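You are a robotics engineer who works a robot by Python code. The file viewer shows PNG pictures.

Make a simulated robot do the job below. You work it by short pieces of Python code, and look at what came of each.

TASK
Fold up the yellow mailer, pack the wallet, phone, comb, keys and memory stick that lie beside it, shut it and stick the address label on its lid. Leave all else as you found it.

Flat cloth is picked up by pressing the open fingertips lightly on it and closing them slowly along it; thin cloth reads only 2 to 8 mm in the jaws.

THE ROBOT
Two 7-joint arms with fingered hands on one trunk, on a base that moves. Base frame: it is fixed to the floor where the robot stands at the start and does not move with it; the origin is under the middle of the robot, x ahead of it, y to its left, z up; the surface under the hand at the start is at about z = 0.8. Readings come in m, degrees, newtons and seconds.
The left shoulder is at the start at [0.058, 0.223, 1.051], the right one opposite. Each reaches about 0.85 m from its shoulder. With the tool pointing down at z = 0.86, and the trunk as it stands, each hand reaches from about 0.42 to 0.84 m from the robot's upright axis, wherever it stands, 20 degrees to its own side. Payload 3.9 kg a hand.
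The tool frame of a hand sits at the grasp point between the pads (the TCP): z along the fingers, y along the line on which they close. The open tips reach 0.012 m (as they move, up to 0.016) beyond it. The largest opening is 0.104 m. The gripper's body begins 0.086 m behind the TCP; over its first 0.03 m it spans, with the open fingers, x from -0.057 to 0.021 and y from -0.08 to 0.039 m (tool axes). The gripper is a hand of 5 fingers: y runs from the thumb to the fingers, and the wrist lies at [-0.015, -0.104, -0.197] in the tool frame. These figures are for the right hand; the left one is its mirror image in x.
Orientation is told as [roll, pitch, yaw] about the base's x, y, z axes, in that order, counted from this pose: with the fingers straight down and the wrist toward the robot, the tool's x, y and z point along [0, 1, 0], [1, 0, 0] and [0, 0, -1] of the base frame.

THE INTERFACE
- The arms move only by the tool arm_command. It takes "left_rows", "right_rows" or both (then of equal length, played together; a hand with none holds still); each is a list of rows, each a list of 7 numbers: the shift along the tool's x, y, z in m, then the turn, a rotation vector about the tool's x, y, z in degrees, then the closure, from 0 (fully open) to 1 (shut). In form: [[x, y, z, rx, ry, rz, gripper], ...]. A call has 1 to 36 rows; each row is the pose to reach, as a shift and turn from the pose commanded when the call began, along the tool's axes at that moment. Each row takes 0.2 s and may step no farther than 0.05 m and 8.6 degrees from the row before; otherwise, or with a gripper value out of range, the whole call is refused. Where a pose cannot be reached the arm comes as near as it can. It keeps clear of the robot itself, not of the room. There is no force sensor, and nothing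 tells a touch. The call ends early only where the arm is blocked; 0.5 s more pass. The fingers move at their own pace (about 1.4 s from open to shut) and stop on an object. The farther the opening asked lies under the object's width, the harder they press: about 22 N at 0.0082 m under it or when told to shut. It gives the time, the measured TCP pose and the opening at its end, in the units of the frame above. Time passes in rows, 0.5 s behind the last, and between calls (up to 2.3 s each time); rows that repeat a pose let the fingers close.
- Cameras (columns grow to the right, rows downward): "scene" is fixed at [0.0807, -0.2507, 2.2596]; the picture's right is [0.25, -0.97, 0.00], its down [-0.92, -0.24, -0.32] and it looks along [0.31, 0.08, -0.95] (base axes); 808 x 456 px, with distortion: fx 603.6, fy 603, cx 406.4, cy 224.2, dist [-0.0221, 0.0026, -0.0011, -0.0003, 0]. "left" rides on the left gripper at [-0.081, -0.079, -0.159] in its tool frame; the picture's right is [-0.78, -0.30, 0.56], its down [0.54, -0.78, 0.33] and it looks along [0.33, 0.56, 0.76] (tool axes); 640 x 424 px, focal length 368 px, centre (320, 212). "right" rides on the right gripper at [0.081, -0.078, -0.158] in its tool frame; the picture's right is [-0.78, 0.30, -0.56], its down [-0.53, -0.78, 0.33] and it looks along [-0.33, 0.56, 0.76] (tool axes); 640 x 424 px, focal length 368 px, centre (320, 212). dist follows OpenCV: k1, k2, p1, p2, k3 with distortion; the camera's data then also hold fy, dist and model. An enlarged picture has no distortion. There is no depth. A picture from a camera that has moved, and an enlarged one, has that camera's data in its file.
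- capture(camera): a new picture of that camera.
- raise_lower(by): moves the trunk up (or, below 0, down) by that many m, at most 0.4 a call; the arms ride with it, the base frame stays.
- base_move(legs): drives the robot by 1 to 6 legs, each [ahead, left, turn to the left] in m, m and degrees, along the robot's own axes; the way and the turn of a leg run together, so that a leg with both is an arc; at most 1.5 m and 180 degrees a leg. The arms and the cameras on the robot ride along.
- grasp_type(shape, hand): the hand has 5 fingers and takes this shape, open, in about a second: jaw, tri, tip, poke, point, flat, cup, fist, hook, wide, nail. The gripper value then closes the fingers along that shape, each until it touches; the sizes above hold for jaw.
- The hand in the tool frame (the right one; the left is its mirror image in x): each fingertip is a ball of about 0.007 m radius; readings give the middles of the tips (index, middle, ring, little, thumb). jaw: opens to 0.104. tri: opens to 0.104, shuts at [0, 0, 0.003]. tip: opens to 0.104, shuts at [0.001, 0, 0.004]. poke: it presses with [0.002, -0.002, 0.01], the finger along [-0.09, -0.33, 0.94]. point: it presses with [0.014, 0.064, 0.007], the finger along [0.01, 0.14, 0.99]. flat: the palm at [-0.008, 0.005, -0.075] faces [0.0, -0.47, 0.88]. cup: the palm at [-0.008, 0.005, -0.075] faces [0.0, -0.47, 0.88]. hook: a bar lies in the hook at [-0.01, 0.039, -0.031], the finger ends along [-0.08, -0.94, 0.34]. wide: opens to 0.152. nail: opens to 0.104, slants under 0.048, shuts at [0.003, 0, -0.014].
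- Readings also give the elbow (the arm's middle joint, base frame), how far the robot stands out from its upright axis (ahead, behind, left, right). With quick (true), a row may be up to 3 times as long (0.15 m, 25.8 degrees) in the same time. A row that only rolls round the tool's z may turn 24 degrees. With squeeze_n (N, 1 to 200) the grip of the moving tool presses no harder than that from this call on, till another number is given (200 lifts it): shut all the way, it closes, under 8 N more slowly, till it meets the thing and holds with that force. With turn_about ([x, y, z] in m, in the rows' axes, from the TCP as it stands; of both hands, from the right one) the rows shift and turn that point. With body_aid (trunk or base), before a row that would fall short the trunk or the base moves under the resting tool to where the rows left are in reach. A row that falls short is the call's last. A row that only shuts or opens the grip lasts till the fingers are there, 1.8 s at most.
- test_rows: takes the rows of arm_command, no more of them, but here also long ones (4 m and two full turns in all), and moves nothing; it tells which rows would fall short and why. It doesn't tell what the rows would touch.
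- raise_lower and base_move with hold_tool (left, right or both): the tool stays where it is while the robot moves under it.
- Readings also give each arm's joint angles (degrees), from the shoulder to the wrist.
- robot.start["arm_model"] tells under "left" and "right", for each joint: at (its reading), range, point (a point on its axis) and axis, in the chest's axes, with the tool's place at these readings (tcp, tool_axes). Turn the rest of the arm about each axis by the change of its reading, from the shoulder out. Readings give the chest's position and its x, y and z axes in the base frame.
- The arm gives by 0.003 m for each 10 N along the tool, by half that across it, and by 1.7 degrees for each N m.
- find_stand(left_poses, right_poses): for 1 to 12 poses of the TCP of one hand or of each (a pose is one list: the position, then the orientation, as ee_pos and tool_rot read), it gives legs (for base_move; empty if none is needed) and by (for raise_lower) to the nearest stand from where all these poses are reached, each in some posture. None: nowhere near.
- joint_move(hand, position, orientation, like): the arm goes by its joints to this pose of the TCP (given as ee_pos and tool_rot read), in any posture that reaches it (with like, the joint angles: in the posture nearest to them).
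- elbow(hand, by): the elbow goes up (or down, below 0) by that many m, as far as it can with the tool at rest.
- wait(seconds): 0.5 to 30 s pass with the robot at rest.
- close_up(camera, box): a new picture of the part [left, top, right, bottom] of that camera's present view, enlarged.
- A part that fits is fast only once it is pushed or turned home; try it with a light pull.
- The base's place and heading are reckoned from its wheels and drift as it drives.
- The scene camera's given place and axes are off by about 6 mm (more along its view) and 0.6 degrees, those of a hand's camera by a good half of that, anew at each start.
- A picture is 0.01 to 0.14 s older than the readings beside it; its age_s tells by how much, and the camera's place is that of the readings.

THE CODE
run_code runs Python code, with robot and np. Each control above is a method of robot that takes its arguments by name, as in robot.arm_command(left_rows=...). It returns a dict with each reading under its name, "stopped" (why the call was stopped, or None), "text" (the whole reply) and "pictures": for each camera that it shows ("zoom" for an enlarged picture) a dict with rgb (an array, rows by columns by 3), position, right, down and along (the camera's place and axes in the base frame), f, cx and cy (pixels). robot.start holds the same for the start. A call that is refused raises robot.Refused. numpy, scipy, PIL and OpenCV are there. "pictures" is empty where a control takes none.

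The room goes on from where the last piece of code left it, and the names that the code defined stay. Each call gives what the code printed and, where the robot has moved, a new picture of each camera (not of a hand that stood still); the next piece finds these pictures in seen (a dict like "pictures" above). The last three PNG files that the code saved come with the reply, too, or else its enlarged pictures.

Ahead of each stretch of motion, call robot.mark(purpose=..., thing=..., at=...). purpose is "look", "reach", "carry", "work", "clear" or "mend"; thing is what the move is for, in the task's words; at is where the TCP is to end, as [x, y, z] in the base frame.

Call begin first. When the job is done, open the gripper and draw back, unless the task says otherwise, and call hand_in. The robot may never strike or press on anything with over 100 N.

Request:
begin()

```text
The code runs in /workdir/runs/start0.
t: 0.0
left_ee_pos: [0.5037, -0.0148, 1.0383]
left_tool_rot: [0.2, 0.1, 0.0]
left_finger_gap: 0.1036
left_shape: jaw
left_fingertips: [[-0.0055, 0.0579, 0.003], [0.0109, 0.0587, 0.0036], [0.0284, 0.0595, -0.0002], [0.0436, 0.0564, -0.0186], [0.0007, -0.0584, 0.0014]]
left_joint angles: [107.2, 12.0, -64.6, 97.4, 62.2, -110.0, 74.0]
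left_elbow: [0.3774, 0.2697, 1.1024]
right_ee_pos: [0.4168, -0.4174, 0.9894]
right_tool_rot: [0.1, 0.0, 0.0]
right_finger_gap: 0.1037
right_shape: jaw
right_fingertips: [[0.0055, 0.0586, 0.0033], [-0.0104, 0.0589, 0.0042], [-0.028, 0.0585, 0.0006], [-0.0435, 0.0575, -0.019], [-0.0003, -0.0599, 0.0026]]
right_joint angles: [35.4, 111.5, -12.3, 119.0, 98.5, -59.2, 26.5]
right_elbow: [0.0256, -0.5264, 1.1626]
trunk travel left (down, up): [-0.175, 0.216]
robot x, y, heading: [-0.0003, 0.0007, 0.0]
stands out: [0.58, 0.424, 0.337, 0.606]
chest position: [0.0188, -0.0013, 1.0572]
chest axes: [[0.9858, 0.0003, -0.1677], [0.0, 1.0, 0.0019], [0.1677, -0.0019, 0.9858]]
at 0 s; pictures: scene, right, left
```

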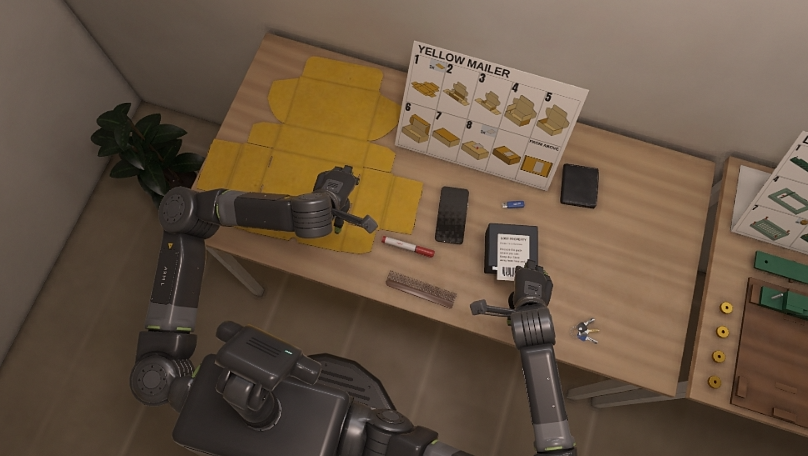

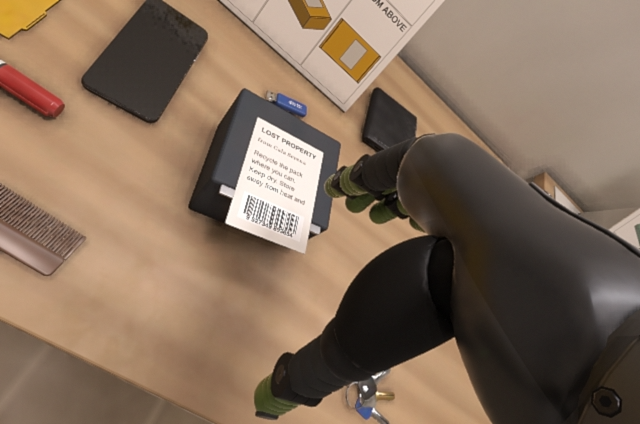

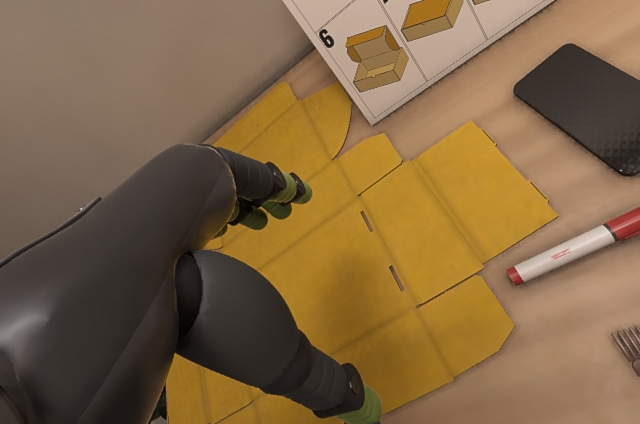

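```python
from PIL import Image
import cv2
print(robot.start.keys())
print(robot.start['arm_model'])
for k,v in robot.start['pictures'].items():
    print(k,{a:b for a,b in v.items() if a!='rgb'})
r=robot.close_up(camera='scene',box=[390,30,600,200])
print(r['text'])
Image.fromarray(r['pictures']['zoom']['rgb']).save('card.png')
r=robot.close_up(camera='scene',box=[190,40,430,260])
Image.fromarray(r['pictures']['zoom']['rgb']).save('mailer.png')
r=robot.close_up(camera='scene',box=[370,150,630,360])
Image.fromarray(r['pictures']['zoom']['rgb']).save('items.png')
```

```text
dict_keys(['stopped', 'text', 't', 'left_ee_pos', 'left_tool_rot', 'left_finger_gap', 'left_shape', 'left_fingertips', 'left_joint angles', 'left_elbow', 'right_ee_pos', 'right_tool_rot', 'right_finger_gap', 'right_shape', 'right_fingertips', 'right_joint angles', 'right_elbow', 'trunk travel left (down, up)', 'robot x, y, heading', 'stands out', 'chest position', 'chest axes', 'pictures', 'arm_model'])
{'left': {'at': [107.25, 11.99, -64.58, 97.44, 62.19, -109.98, 74.0], 'range': [[-66.0, 170.0], [-23.0, 147.0], [-147.0, 147.0], [2.0, 144.0], [-164.0, 164.0], [-115.0, 115.0], [-172.0, 172.0]], 'point': [[0.0387, 0.1556, 0.0002], [0.0387, 0.2251, 0.0], [0.1305, 0.2455, 0.0286], [0.3457, 0.2756, 0.1046], [0.3575, 0.1901, 0.1528], [0.343, 0.0046, 0.2404], [0.383, 0.0045, 0.2026]], 'axis': [[-0.0003, -1.0, 0.0019], [-0.2977, 0.0019, 0.9547], [-0.9339, -0.208, -0.2908], [0.3539, -0.4216, -0.8349], [0.0704, 0.9021, -0.4257], [-0.6599, -0.2779, -0.6981], [-0.7271, 0.0018, 0.6865]], 'slides': [False, False, False, False, False, False, False], 'tcp': [0.4791, -0.0109, 0.0634], 'tool_axes': [[-0.0004, 1.0, -0.0031], [0.9859, 0.0009, 0.1675], [0.1675, -0.003, -0.9859]]}, 'right': {'at': [35.35, 111.55, -12.33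, 119.03, 98.52, -59.24, 26.45], 'range': [[-66.0, 170.0], [-23.0, 147.0], [-147.0, 147.0], [2.0, 144.0], [-164.0, 164.0], [-115.0, 115.0], [-172.0, 172.0]], 'point': [[0.0386, -0.1515, 0.0007], [0.0385, -0.221, 0.0009], [0.0176, -0.3124, 0.0305], [-0.0131, -0.5271, 0.1076], [0.0792, -0.507, 0.1369], [0.2643, -0.4283, 0.1796], [0.3043, -0.4284, 0.1418]], 'axis': [[-0.0003, -1.0, 0.0019], [-0.8149, -0.0008, -0.5796], [-0.2132, -0.9295, 0.3011], [-0.3525, 0.3606, 0.8635], [0.9002, 0.3828, 0.2076], [0.3051, -0.8946, 0.3265], [0.7274, -0.0023, -0.6862]], 'slides': [False, False, False, False, False, False, False], 'tcp': [0.4004, -0.4139, 0.0026], 'tool_axes': [[0.0006, 1.0, -0.0028], [0.9858, -0.0001, 0.168], [0.168, -0.0028, -0.9858]]}}
scene {'position': array([ 0.0807, -0.2507,  2.2596]), 'right': array([ 0.2516, -0.9678,  0.    ]), 'down': array([-0.9154, -0.238 , -0.3245]), 'along': array([ 0.3141,  0.0817, -0.9459]), 'f': 603.6, 'cx': 406.4, 'cy': 224.2, 'fy': 603.0, 'dist': array([-0.0221,  0.0026, -0.0011, -0.0003,  0.    ]), 'model': 'radial', 'age_s': 0.032}
right {'position': array([ 0.3379, -0.3356,  1.1473]), 'right': array([ 0.2962, -0.7771,  0.5553]), 'down': array([-0.7773, -0.534 , -0.3326]), 'along': array([ 0.555 , -0.3331, -0.7622]), 'f': 368.0, 'cx': 320.0, 'cy': 212.0, 'age_s': 0.035}
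left {'position': array([ 0.4282, -0.0952,  1.1967]), 'right': array([-0.2966, -0.7749, -0.5582]), 'down': array([-0.7772,  0.5355, -0.3304]), 'along': array([ 0.555 ,  0.3358, -0.761 ]), 'f': 368.0, 'cx': 320.0, 'cy': 212.0, 'age_s': 0.042}
2.67 times; it has an f, cx and cy of its own
at 0 s; pictures: card.png, mailer.png, items.png
```

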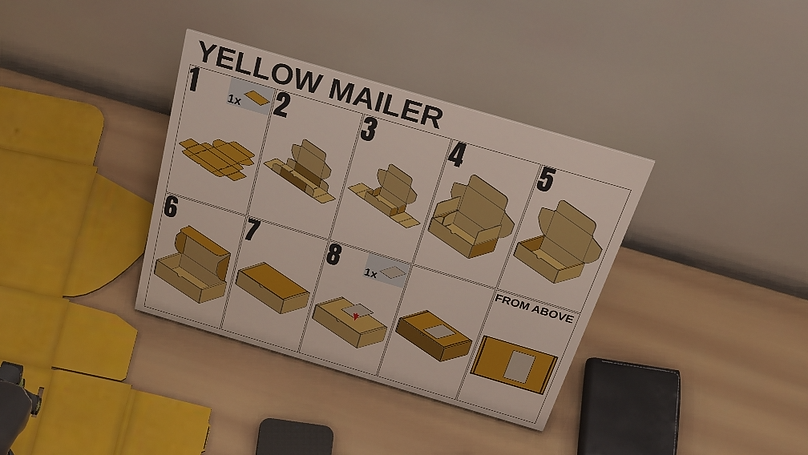

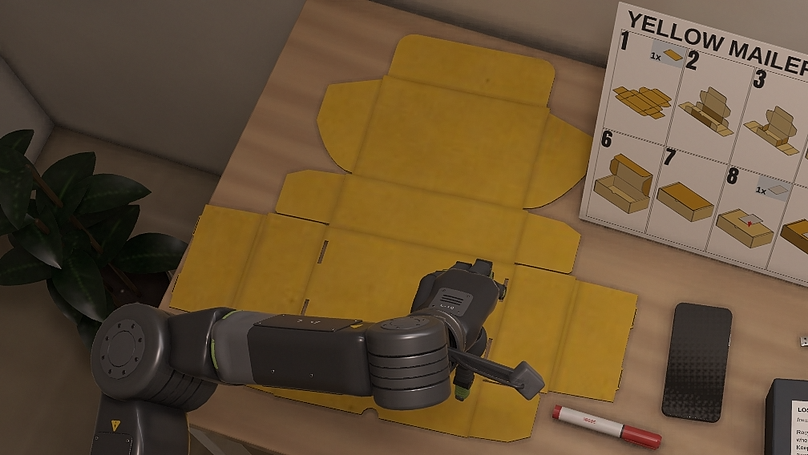

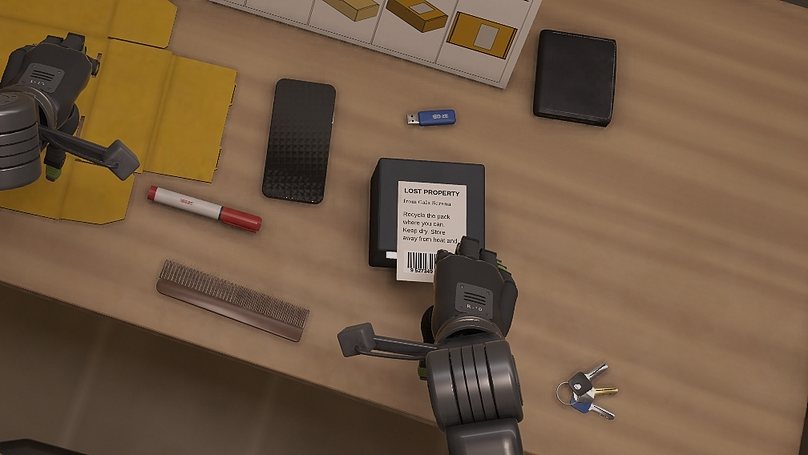

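```python
def zoom(cam,box,name=None,scale=1):
    r=robot.close_up(camera=cam,box=box)
    p=r['pictures']['zoom']
    if name:
        im=Image.fromarray(p['rgb'])
        if scale!=1: im=im.resize((int(im.width*scale),int(im.height*scale)),Image.LANCZOS)
        im.save(name)
    return p
a=zoom('scene',[405,52,505,122],'c1.png',1.6)
a=zoom('scene',[485,72,585,142],'c2.png',1.6)
a=zoom('scene',[395,100,495,170],'c3.png',1.6)
```

```text
at 0 s; pictures: c1.png, c2.png, c3.png
```

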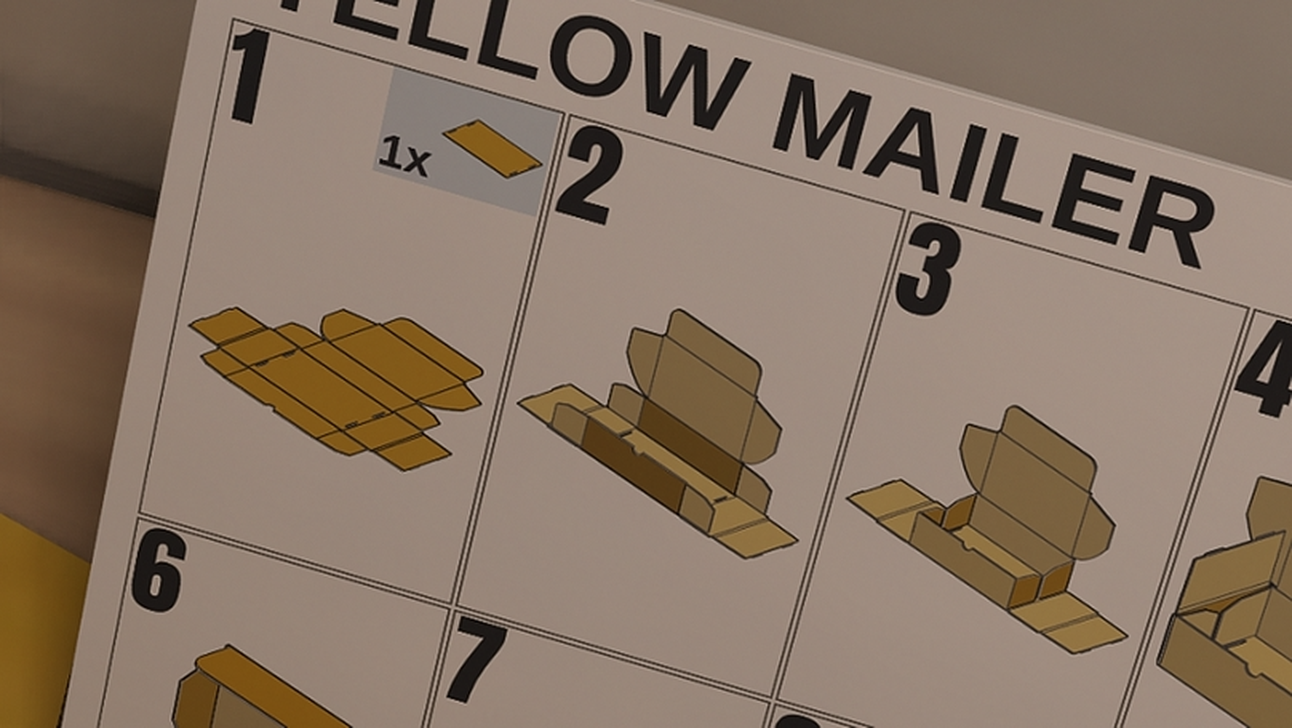

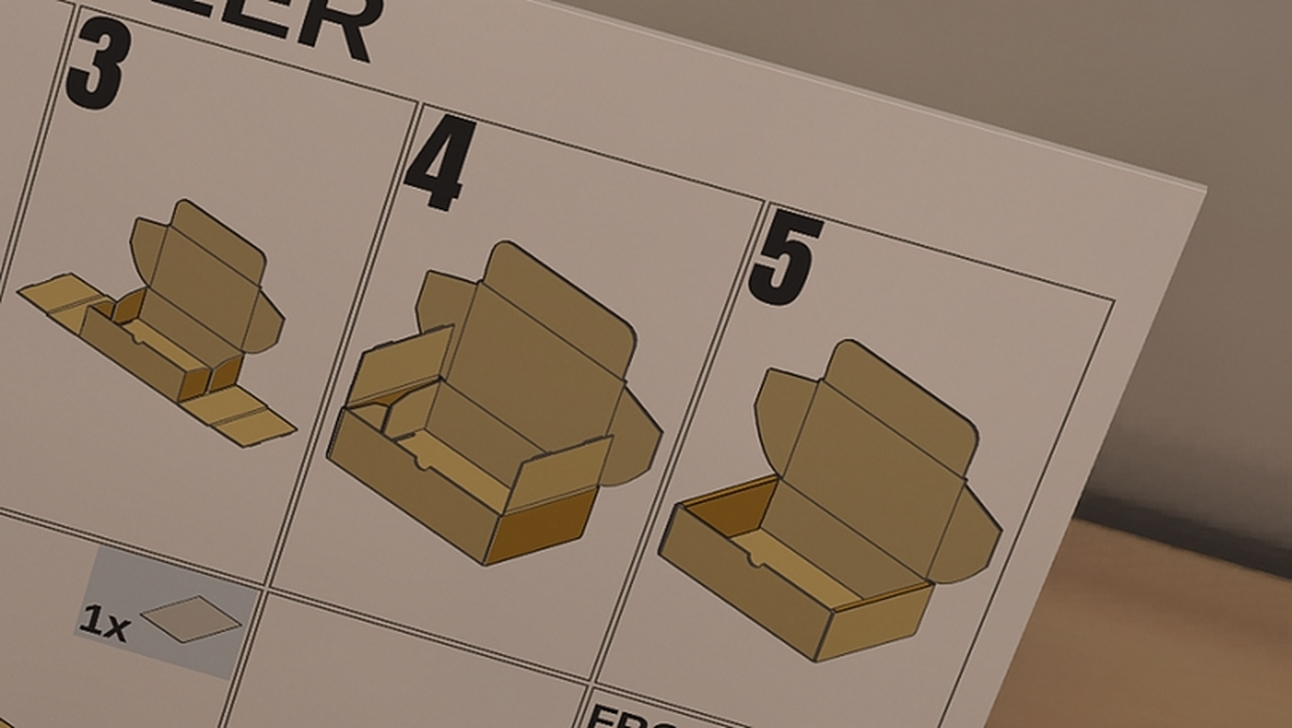

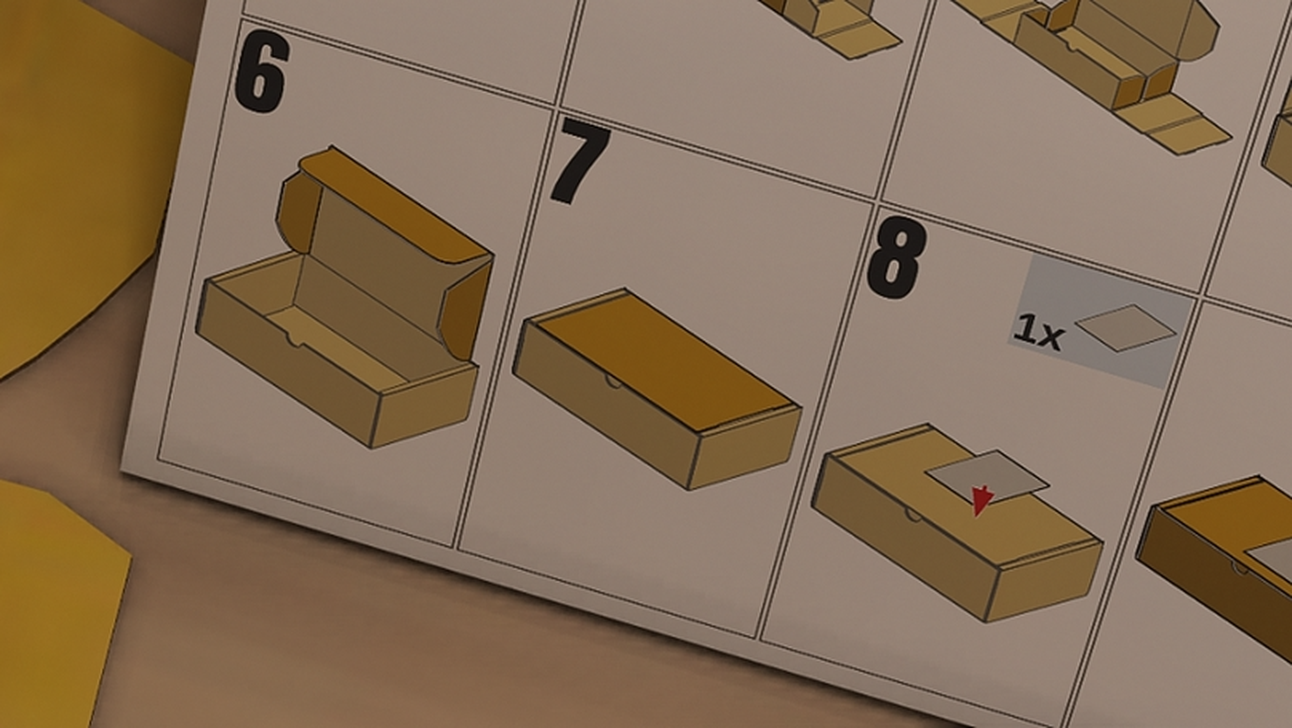

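```python
a=zoom('scene',[465,120,565,190],'c1.png',1.6)
a=zoom('right',[170,60,390,280],'c2.png',1.6)
a=zoom('left',[300,90,600,390],'c3.png',1.6)
```

```text
at 0 s; pictures: c1.png, c2.png, c3.png
```

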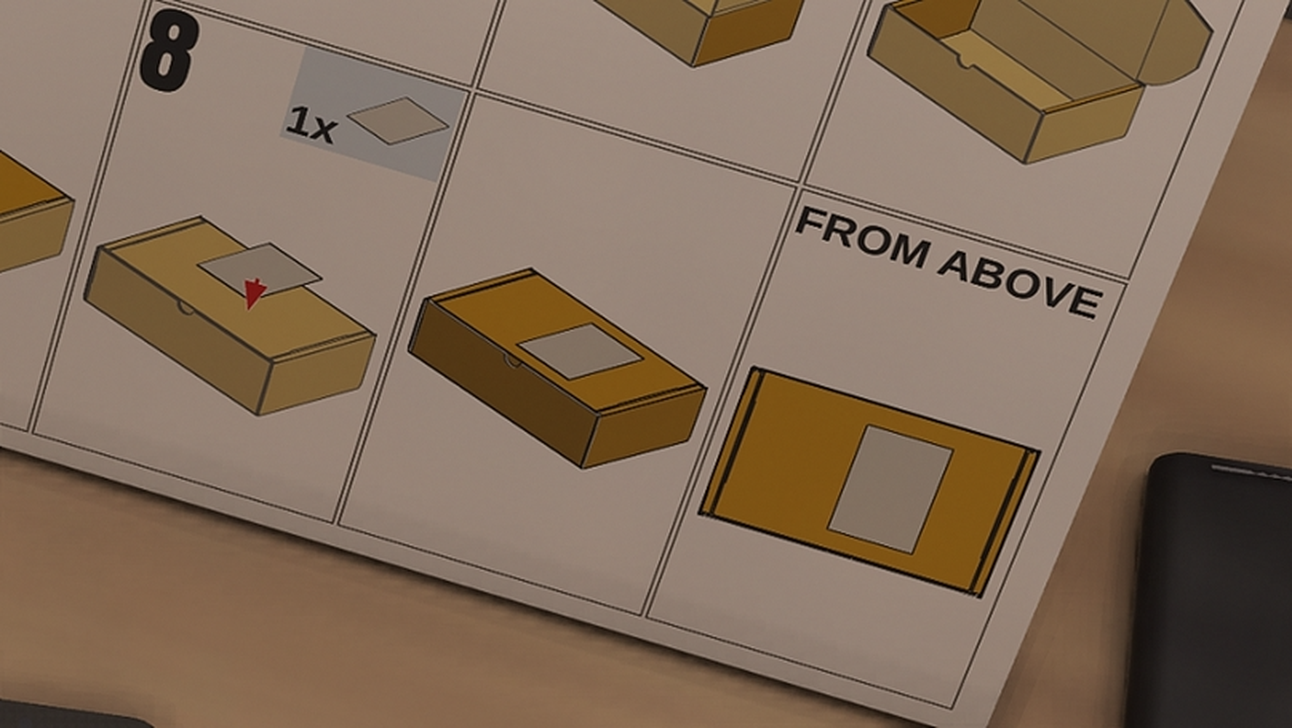

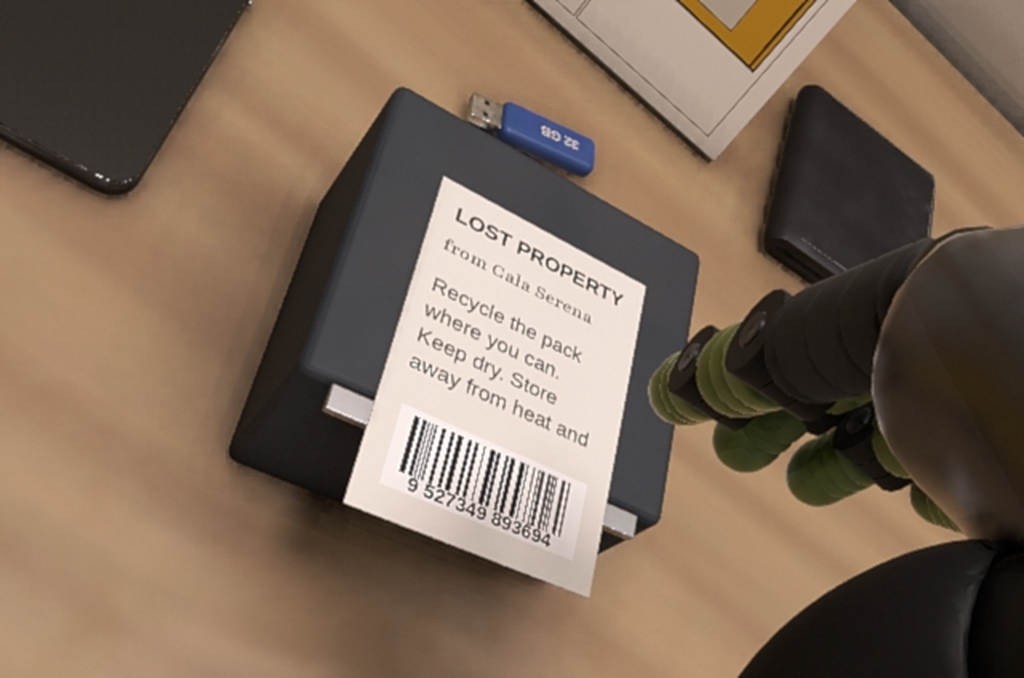

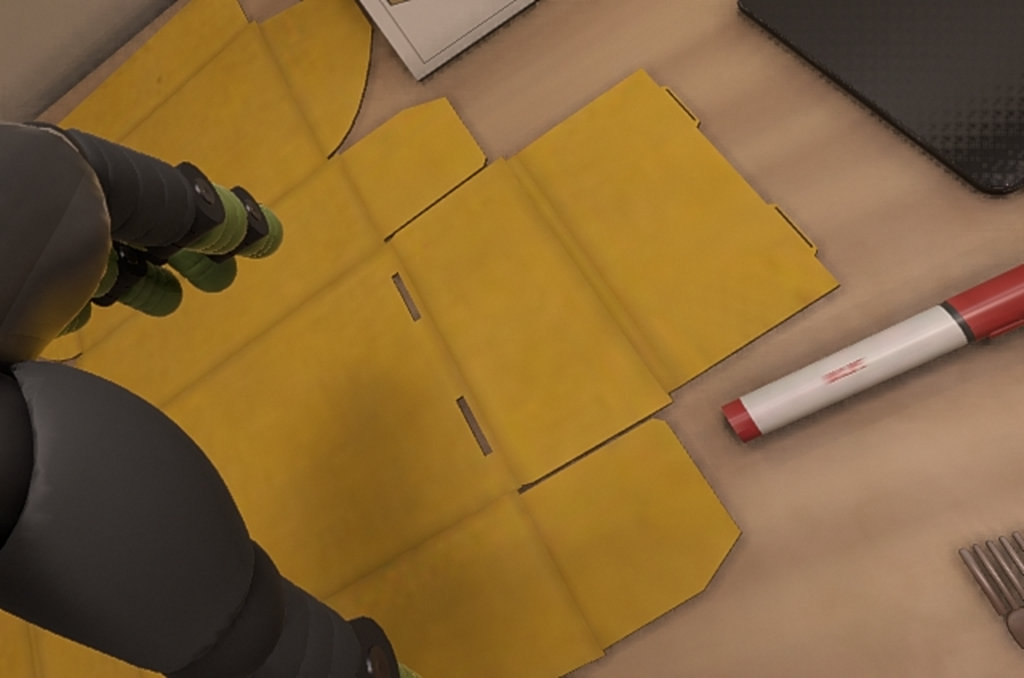

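```python
from scipy.spatial.transform import Rotation as Rot, Slerp
np.set_printoptions(precision=4,suppress=True,linewidth=160)
def ray(p,u,v):
    f=p['f']; fy=p.get('fy',f)
    if 'dist' in p and p['dist'] is not None and np.any(p['dist']):
        K=np.array([[f,0,p['cx']],[0,fy,p['cy']],[0,0,1]])
        x,y=cv2.undistortPoints(np.array([[[u,v]]],float),K,np.array(p['dist']))[0,0]
    else:
        x=(u-p['cx'])/f; y=(v-p['cy'])/fy
    d=np.array(p['right'])*x+np.array(p['down'])*y+np.array(p['along'])
    return np.array(p['position']),d/np.linalg.norm(d)
def onz(p,u,v,z):
    o,d=ray(p,u,v); return o+d*(z-o[2])/d[2]
def proj(p,P):
    P=np.atleast_2d(P)-np.array(p['position'])
    R=np.array([p['right'],p['down'],p['along']])
    Q=P@R.T
    x=Q[:,0]/Q[:,2]; y=Q[:,1]/Q[:,2]
    if 'dist' in p and p['dist'] is not None and np.any(p['dist']):
        k1,k2,p1,p2,k3=p['dist']; r2=x*x+y*y; g=1+k1*r2+k2*r2**2+k3*r2**3
        x,y=x*g+2*p1*x*y+p2*(r2+2*x*x), y*g+p1*(r2+2*y*y)+2*p2*x*y
    return np.stack([p['cx']+p['f']*x,p['cy']+p.get('fy',p['f'])*y],1)
def tri(*obs):
    A=np.zeros((3,3));b=np.zeros(3);rs=[]
    for p,u,v in obs:
        o,d=ray(p,u,v);M=np.eye(3)-np.outer(d,d);A+=M;b+=M@o;rs.append((o,M))
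    X=np.linalg.solve(A,b)
    return X,[round(float(np.linalg.norm(M@(X-o))),4) for o,M in rs]
S0=robot.start['pictures']
def ortho(p,x0,x1,y0,y1,z,res=0.0005,name=None,grid=0.05):
    # top view: up = +x, left = +y
    xs=np.arange(x1,x0,-res); ys=np.arange(y1,y0,-res)
    X,Y=np.meshgrid(xs,ys,indexing='ij')
    uv=proj(p,np.stack([X.ravel(),Y.ravel(),np.full(X.size,z)],1)).reshape(X.shape+(2,)).astype(np.float32)
    im=cv2.remap(np.ascontiguousarray(p['rgb']),uv[...,0],uv[...,1],cv2.INTER_CUBIC)
    if grid:
        for x in np.arange(np.ceil(x0/grid)*grid,x1,grid):
            r=int(round((x1-x)/res)); cv2.putText(im,'%.2f'%x,(2,r-2),cv2.FONT_HERSHEY_SIMPLEX,0.4,(255,255,255),1)
            for y in np.arange(np.ceil(y0/grid)*grid,y1,grid):
                c=int(round((y1-y)/res)); cv2.drawMarker(im,(c,r),(0,255,255),cv2.MARKER_CROSS,7,1)
        for y in np.arange(np.ceil(y0/grid)*grid,y1,grid):
            c=int(round((y1-y)/res)); cv2.putText(im,'%.2f'%y,(c+2,12),cv2.FONT_HERSHEY_SIMPLEX,0.4,(255,255,255),1)
    if name: Image.fromarray(im).save(name)
    return im
zs=zoom('scene',[190,40,430,270]); print(zs['rgb'].shape,zs['f'])
zs1=zoom('scene',[300,130,440,270],'c1.png',1.5); print(zs1['rgb'].shape,zs1['f'])
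ortho(zs,0.38,0.98,-0.25,0.45,0.8,0.0007,'o1.png')
ortho(S0['left'],0.38,0.98,-0.25,0.45,0.8,0.0007,'o2.png');
```

```text
(455, 808, 3) 1189.7
(455, 808, 3) 1959.2
at 0 s; pictures: c1.png, o1.png, o2.png
```

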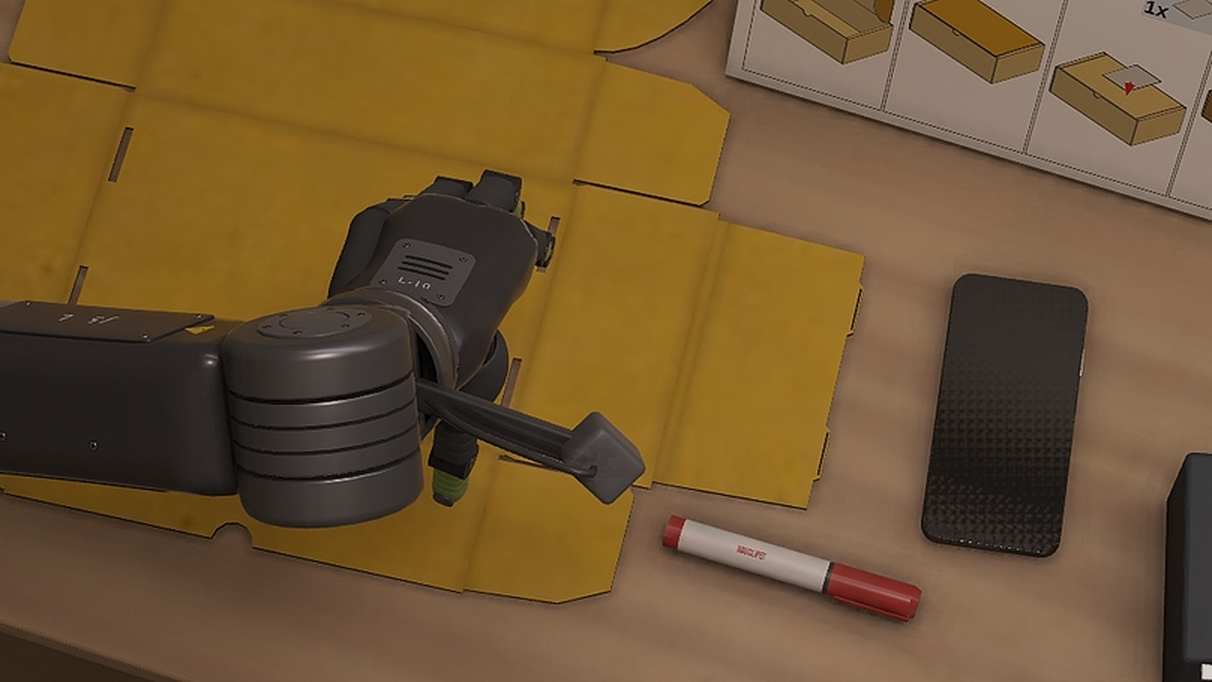

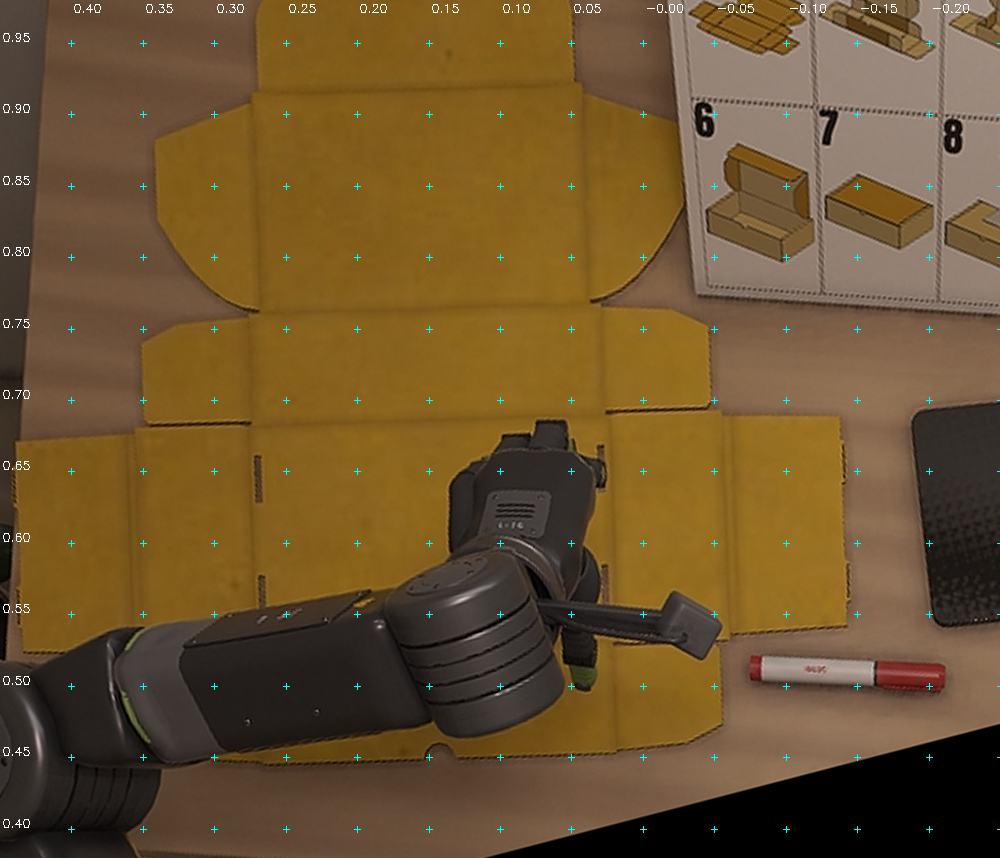

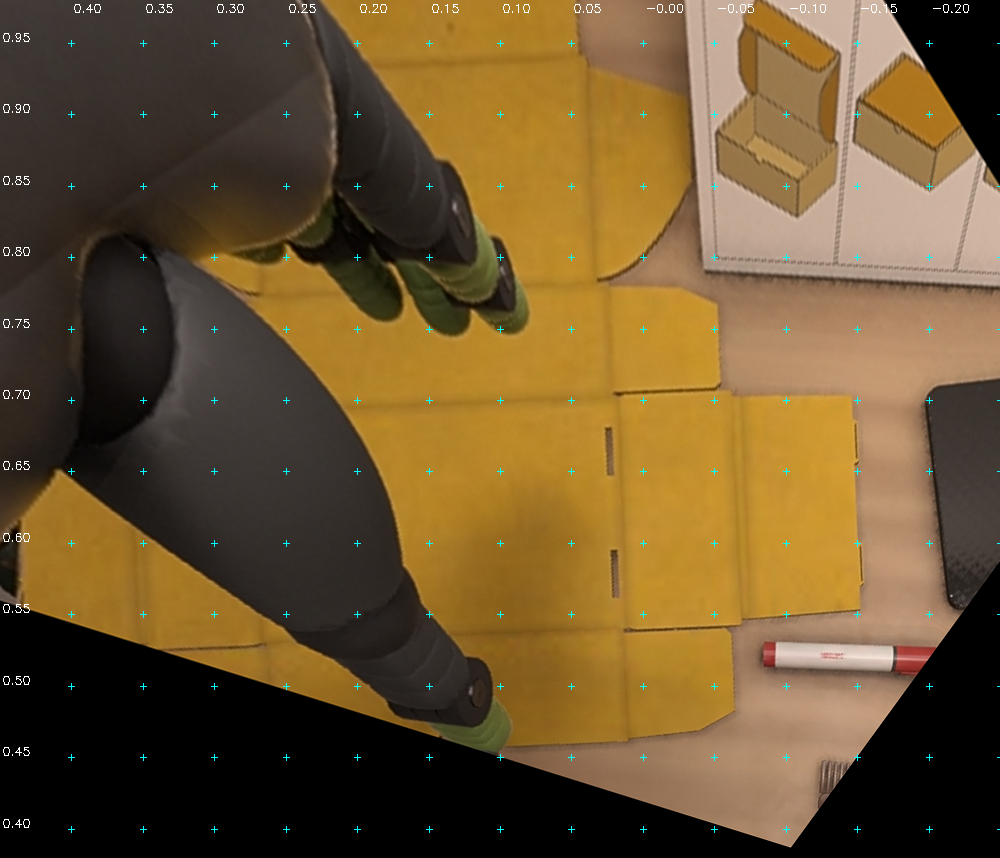

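```python
ortho(S0['scene'],0.30,1.10,-0.85,0.55,0.8,0.001,'o1.png')
zl=zoom('left',[400,20,640,400],'c2.png',2); 
zr=zoom('right',[0,0,400,290],'c3.png',2)
```

```text
at 0 s; pictures: o1.png, c2.png, c3.png
```

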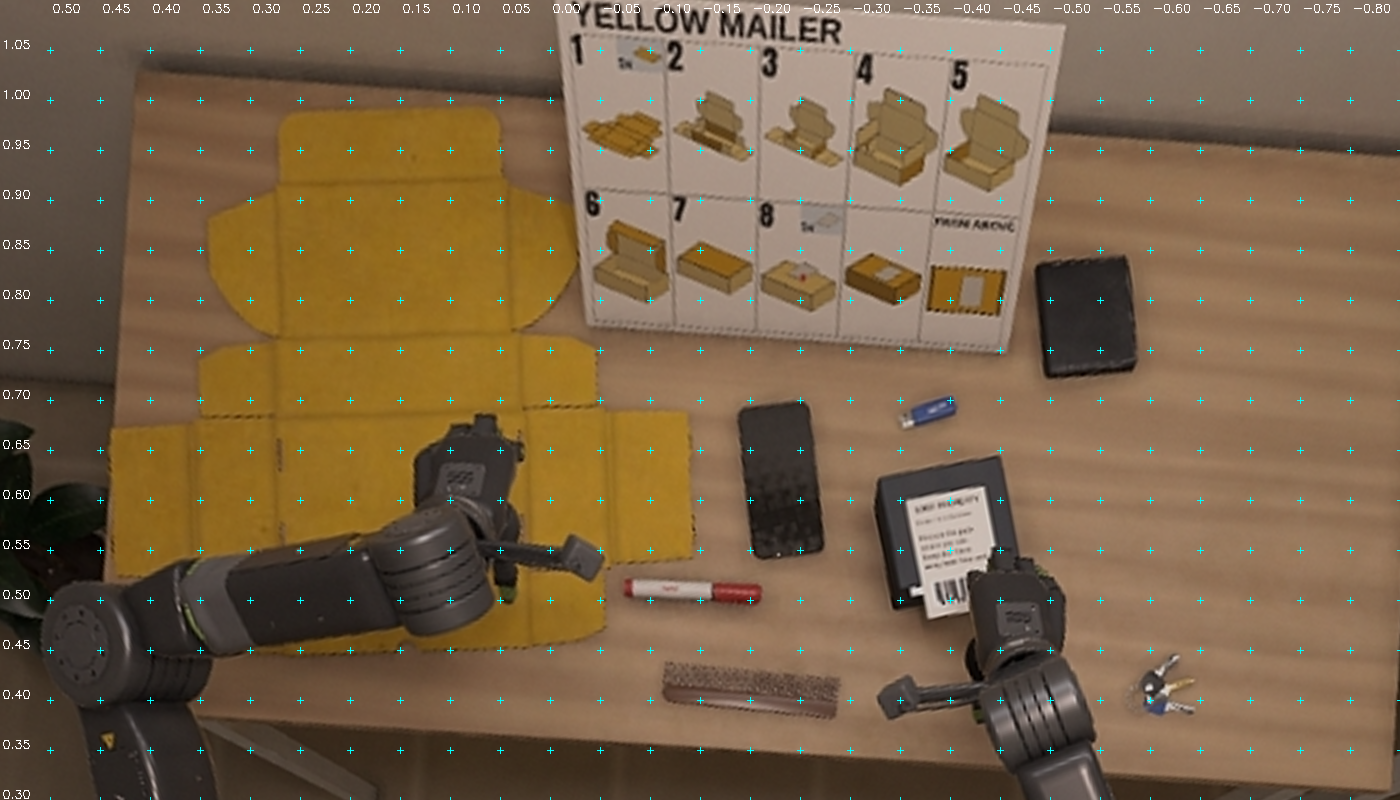

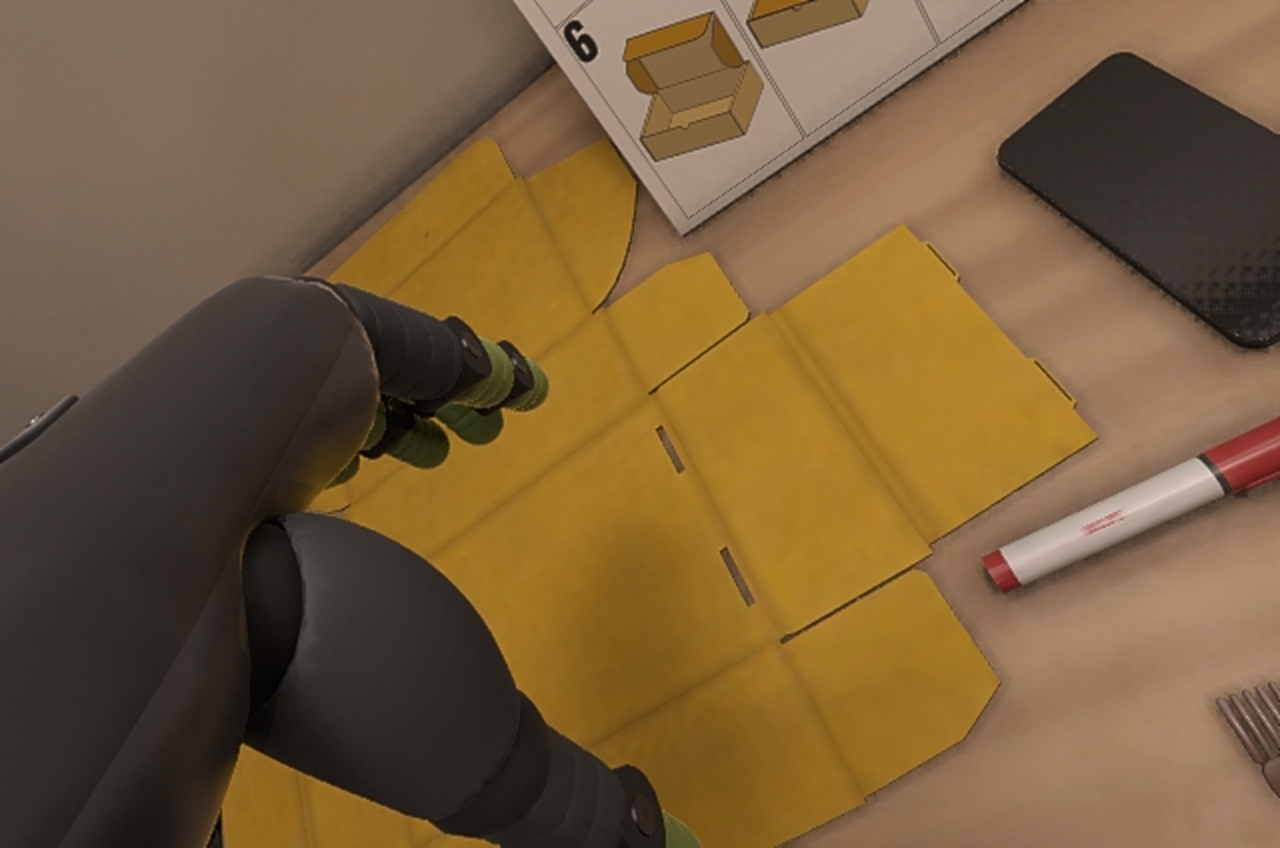

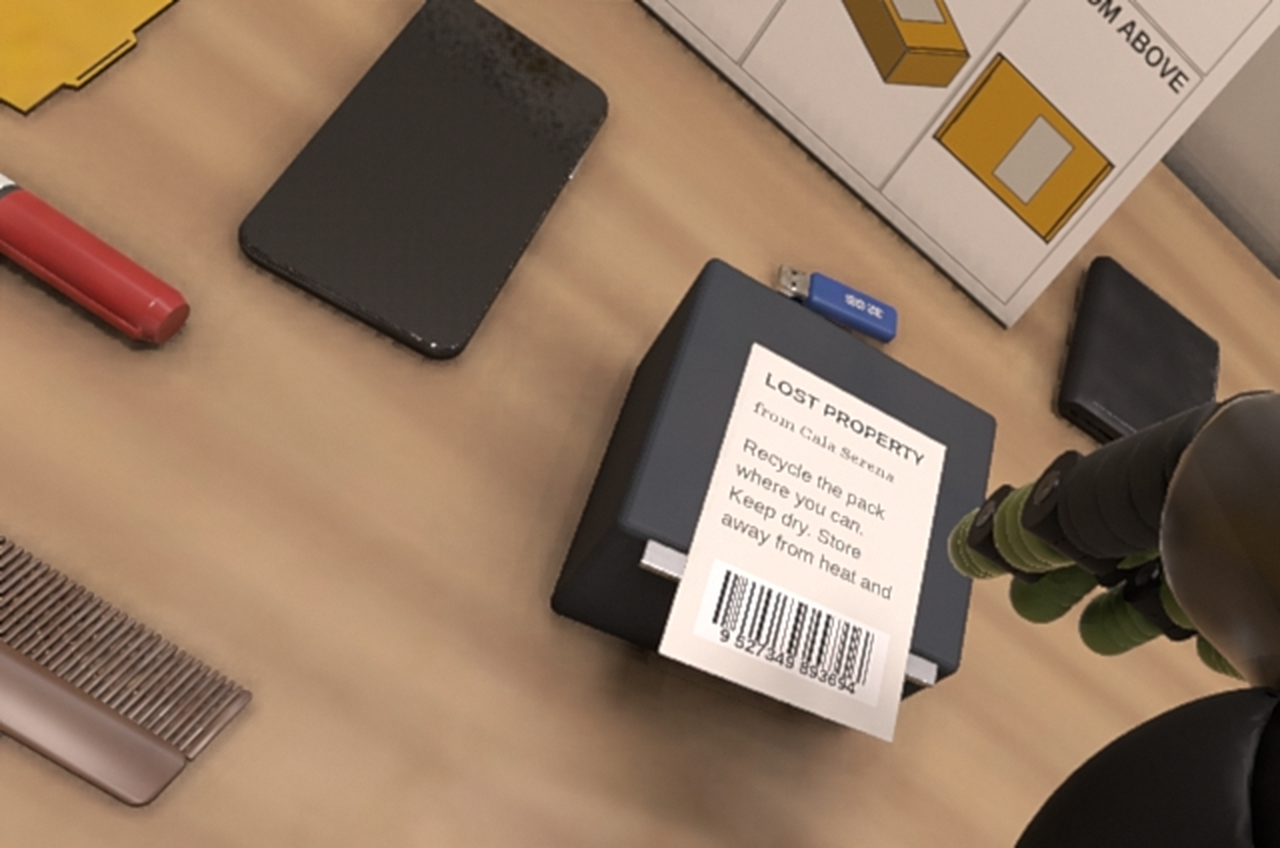

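```python
print(tri((zl,1097/2,438/2),(zr,27/2,110/2)))
print(tri((zl,1097/2,438/2),(zs1,808/1.5,508/1.5)))
print(tri((zr,27/2,110/2),(zs1,808/1.5,508/1.5)))
print('tab',tri((zl,1075/2,405/2),(zr,78/2,88/2)))
print('tab',tri((zl,1033/2,359/2),(zr,137/2,40/2)))
for z in (0.79,0.8,0.81,0.82):
    print(z,onz(zl,1097/2,438/2,z),onz(zr,27/2,110/2,z),onz(zs1,808/1.5,508/1.5,z))
# fingertips in hand cameras
R0=np.array([[0,1,0],[1,0,0],[0,0,-1]],float).T
def Rof(rpy): return Rot.from_euler('xyz',rpy,degrees=True).as_matrix()@R0
def rpyof(R): return Rot.from_matrix(R@R0.T).as_euler('xyz',degrees=True)
st=robot.start
for h in ('left','right'):
    R=Rof(st[h+'_tool_rot']);p=np.array(st[h+'_ee_pos'])
    T=p+np.array(st[h+'_fingertips'])@R.T
    print(h,proj(S0[h],T)); print(proj(S0['scene'],T))
    print(R.T@(S0[h]['position']-p))
```

```text
(array([ 0.5524, -0.1511,  0.8039]), [0.0008, 0.0008])
(array([ 0.537 , -0.1462,  0.8338]), [0.005, 0.005])
(array([ 0.5476, -0.1476,  0.8026]), [0.0068, 0.0068])
tab (array([ 0.5702, -0.153 ,  0.8024]), [0.0007, 0.0007])
tab (array([ 0.598 , -0.1517,  0.8033]), [0.0005, 0.0005])
0.79 [ 0.5561 -0.1527  0.79  ] [ 0.562  -0.1438  0.79  ] [ 0.5456 -0.1431  0.79  ]
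0.8 [ 0.5529 -0.1513  0.8   ] [ 0.5557 -0.1492  0.8   ] [ 0.5424 -0.1438  0.8   ]
0.81 [ 0.5498 -0.1499  0.81  ] [ 0.5494 -0.1545  0.81  ] [ 0.5393 -0.1446  0.81  ]
0.82 [ 0.5467 -0.1485  0.82  ] [ 0.5432 -0.1599  0.82  ] [ 0.5361 -0.1453  0.82  ]
left [[307.6523 195.1108]
 [287.6319 209.0179]
 [262.7975 220.9049]
 [224.8969 228.6396]
 [369.3513 404.7912]]
[[360.0417 179.8228]
 [353.005  177.8721]
 [345.3303 175.0108]
 [337.4348 171.2471]
 [342.2039 227.3079]]
[-0.0798 -0.0758 -0.1585]
right [[337.2161 191.4757]
 [355.7787 205.6838]
 [379.8125 219.189 ]
 [419.8751 223.7422]
 [274.7495 401.3756]]
[[523.4065 265.5188]
 [530.5073 267.2652]
 [538.7478 268.9788]
 [547.693  268.854 ]
 [515.4372 318.4062]]
[ 0.0821 -0.0789 -0.1578]
at 0 s; pictures: none, as the robot has not moved
```

```python
sc=S0['scene']
print('corner floor',onz(sc,140,100,0),'wall base',onz(sc,5,345,0))
for z in (0.0,0.15,0.3): print('base front',z,onz(sc,345,357,z),onz(sc,385,385,z))
print('leg',onz(sc,262,293,0),onz(sc,218,250,0.7))
for z in (0.4,0.6,0.8): print('plant',z,onz(sc,190,160,z),onz(sc,120,130,z))
AM=robot.start['arm_model']
def fk(h,q,full=False):
    m=AM[h]; T=np.eye(4); pts=[]; axs=[]
    for i in range(7):
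        a=np.array(m['axis'][i]);a=a/np.linalg.norm(a);p=np.array(m['point'][i])
        pts.append(T[:3,:3]@p+T[:3,3]); axs.append(T[:3,:3]@a)
        R=Rot.from_rotvec(a*np.radians(q[i]-m['at'][i])).as_matrix()
        Ti=np.eye(4);Ti[:3,:3]=R;Ti[:3,3]=p-R@p
        T=T@Ti
    P=T[:3,:3]@np.array(m['tcp'])+T[:3,3]; R=T[:3,:3]@np.array(m['tool_axes']).T
    return (P,R,np.array(pts),np.array(axs)) if full else (P,R)
Cp=np.array(st['chest position']);CR=np.array(st['chest axes']).T
for h in ('left','right'):
    P,R,pts,axs=fk(h,st[h+'_joint angles'],True)
    print(Cp+CR@P, rpyof(CR@R)); print(Cp+pts@CR.T)
a=zoom('scene',[100,280,460,456],'c1.png',1.5)
a=zoom('right',[230,330,330,424],'c2.png',1.5)
a=zoom('right',[310,130,450,250],'c3.png',1.5)
```

```text
corner floor [1.0878 1.1887 0.    ] wall base [-0.0102  1.2759  0.    ]
base front 0.0 [0.2727 0.0331 0.    ] [ 0.213  -0.1359  0.    ]
base front 0.15 [0.26   0.0142 0.15  ] [ 0.2042 -0.1436  0.15  ]
base front 0.3 [ 0.2472 -0.0046  0.3   ] [ 0.1954 -0.1512  0.3   ]
leg [0.4235 0.4076 0.    ] [0.3993 0.3572 0.7   ]
plant 0.4 [0.7362 0.6776 0.4   ] [0.7821 0.955  0.4   ]
plant 0.6 [0.6657 0.5777 0.6   ] [0.7067 0.8253 0.6   ]
plant 0.8 [0.5952 0.4779 0.8   ] [0.6312 0.6957 0.8   ]
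[ 0.5019 -0.0119  1.0388] [-0.0369  0.0977  0.1064]
[[0.057  0.1543 1.0512]
 [0.057  0.2238 1.0511]
 [0.1523 0.2442 1.0639]
 [0.3772 0.2743 1.1026]
 [0.397  0.1887 1.1479]
 [0.3977 0.003  1.2363]
 [0.4307 0.003  1.1923]]
[ 0.4144 -0.415   0.9924] [ 0.0197 -0.1491 -0.033 ]
[[ 0.057  -0.1528  1.0511]
 [ 0.0569 -0.2223  1.0512]
 [ 0.0413 -0.3138  1.0836]
 [ 0.0239 -0.5287  1.1642]
 [ 0.1198 -0.5086  1.1778]
 [ 0.3094 -0.43    1.1894]
 [ 0.3426 -0.4299  1.1455]]
at 0 s; pictures: c1.png, c2.png, c3.png
```

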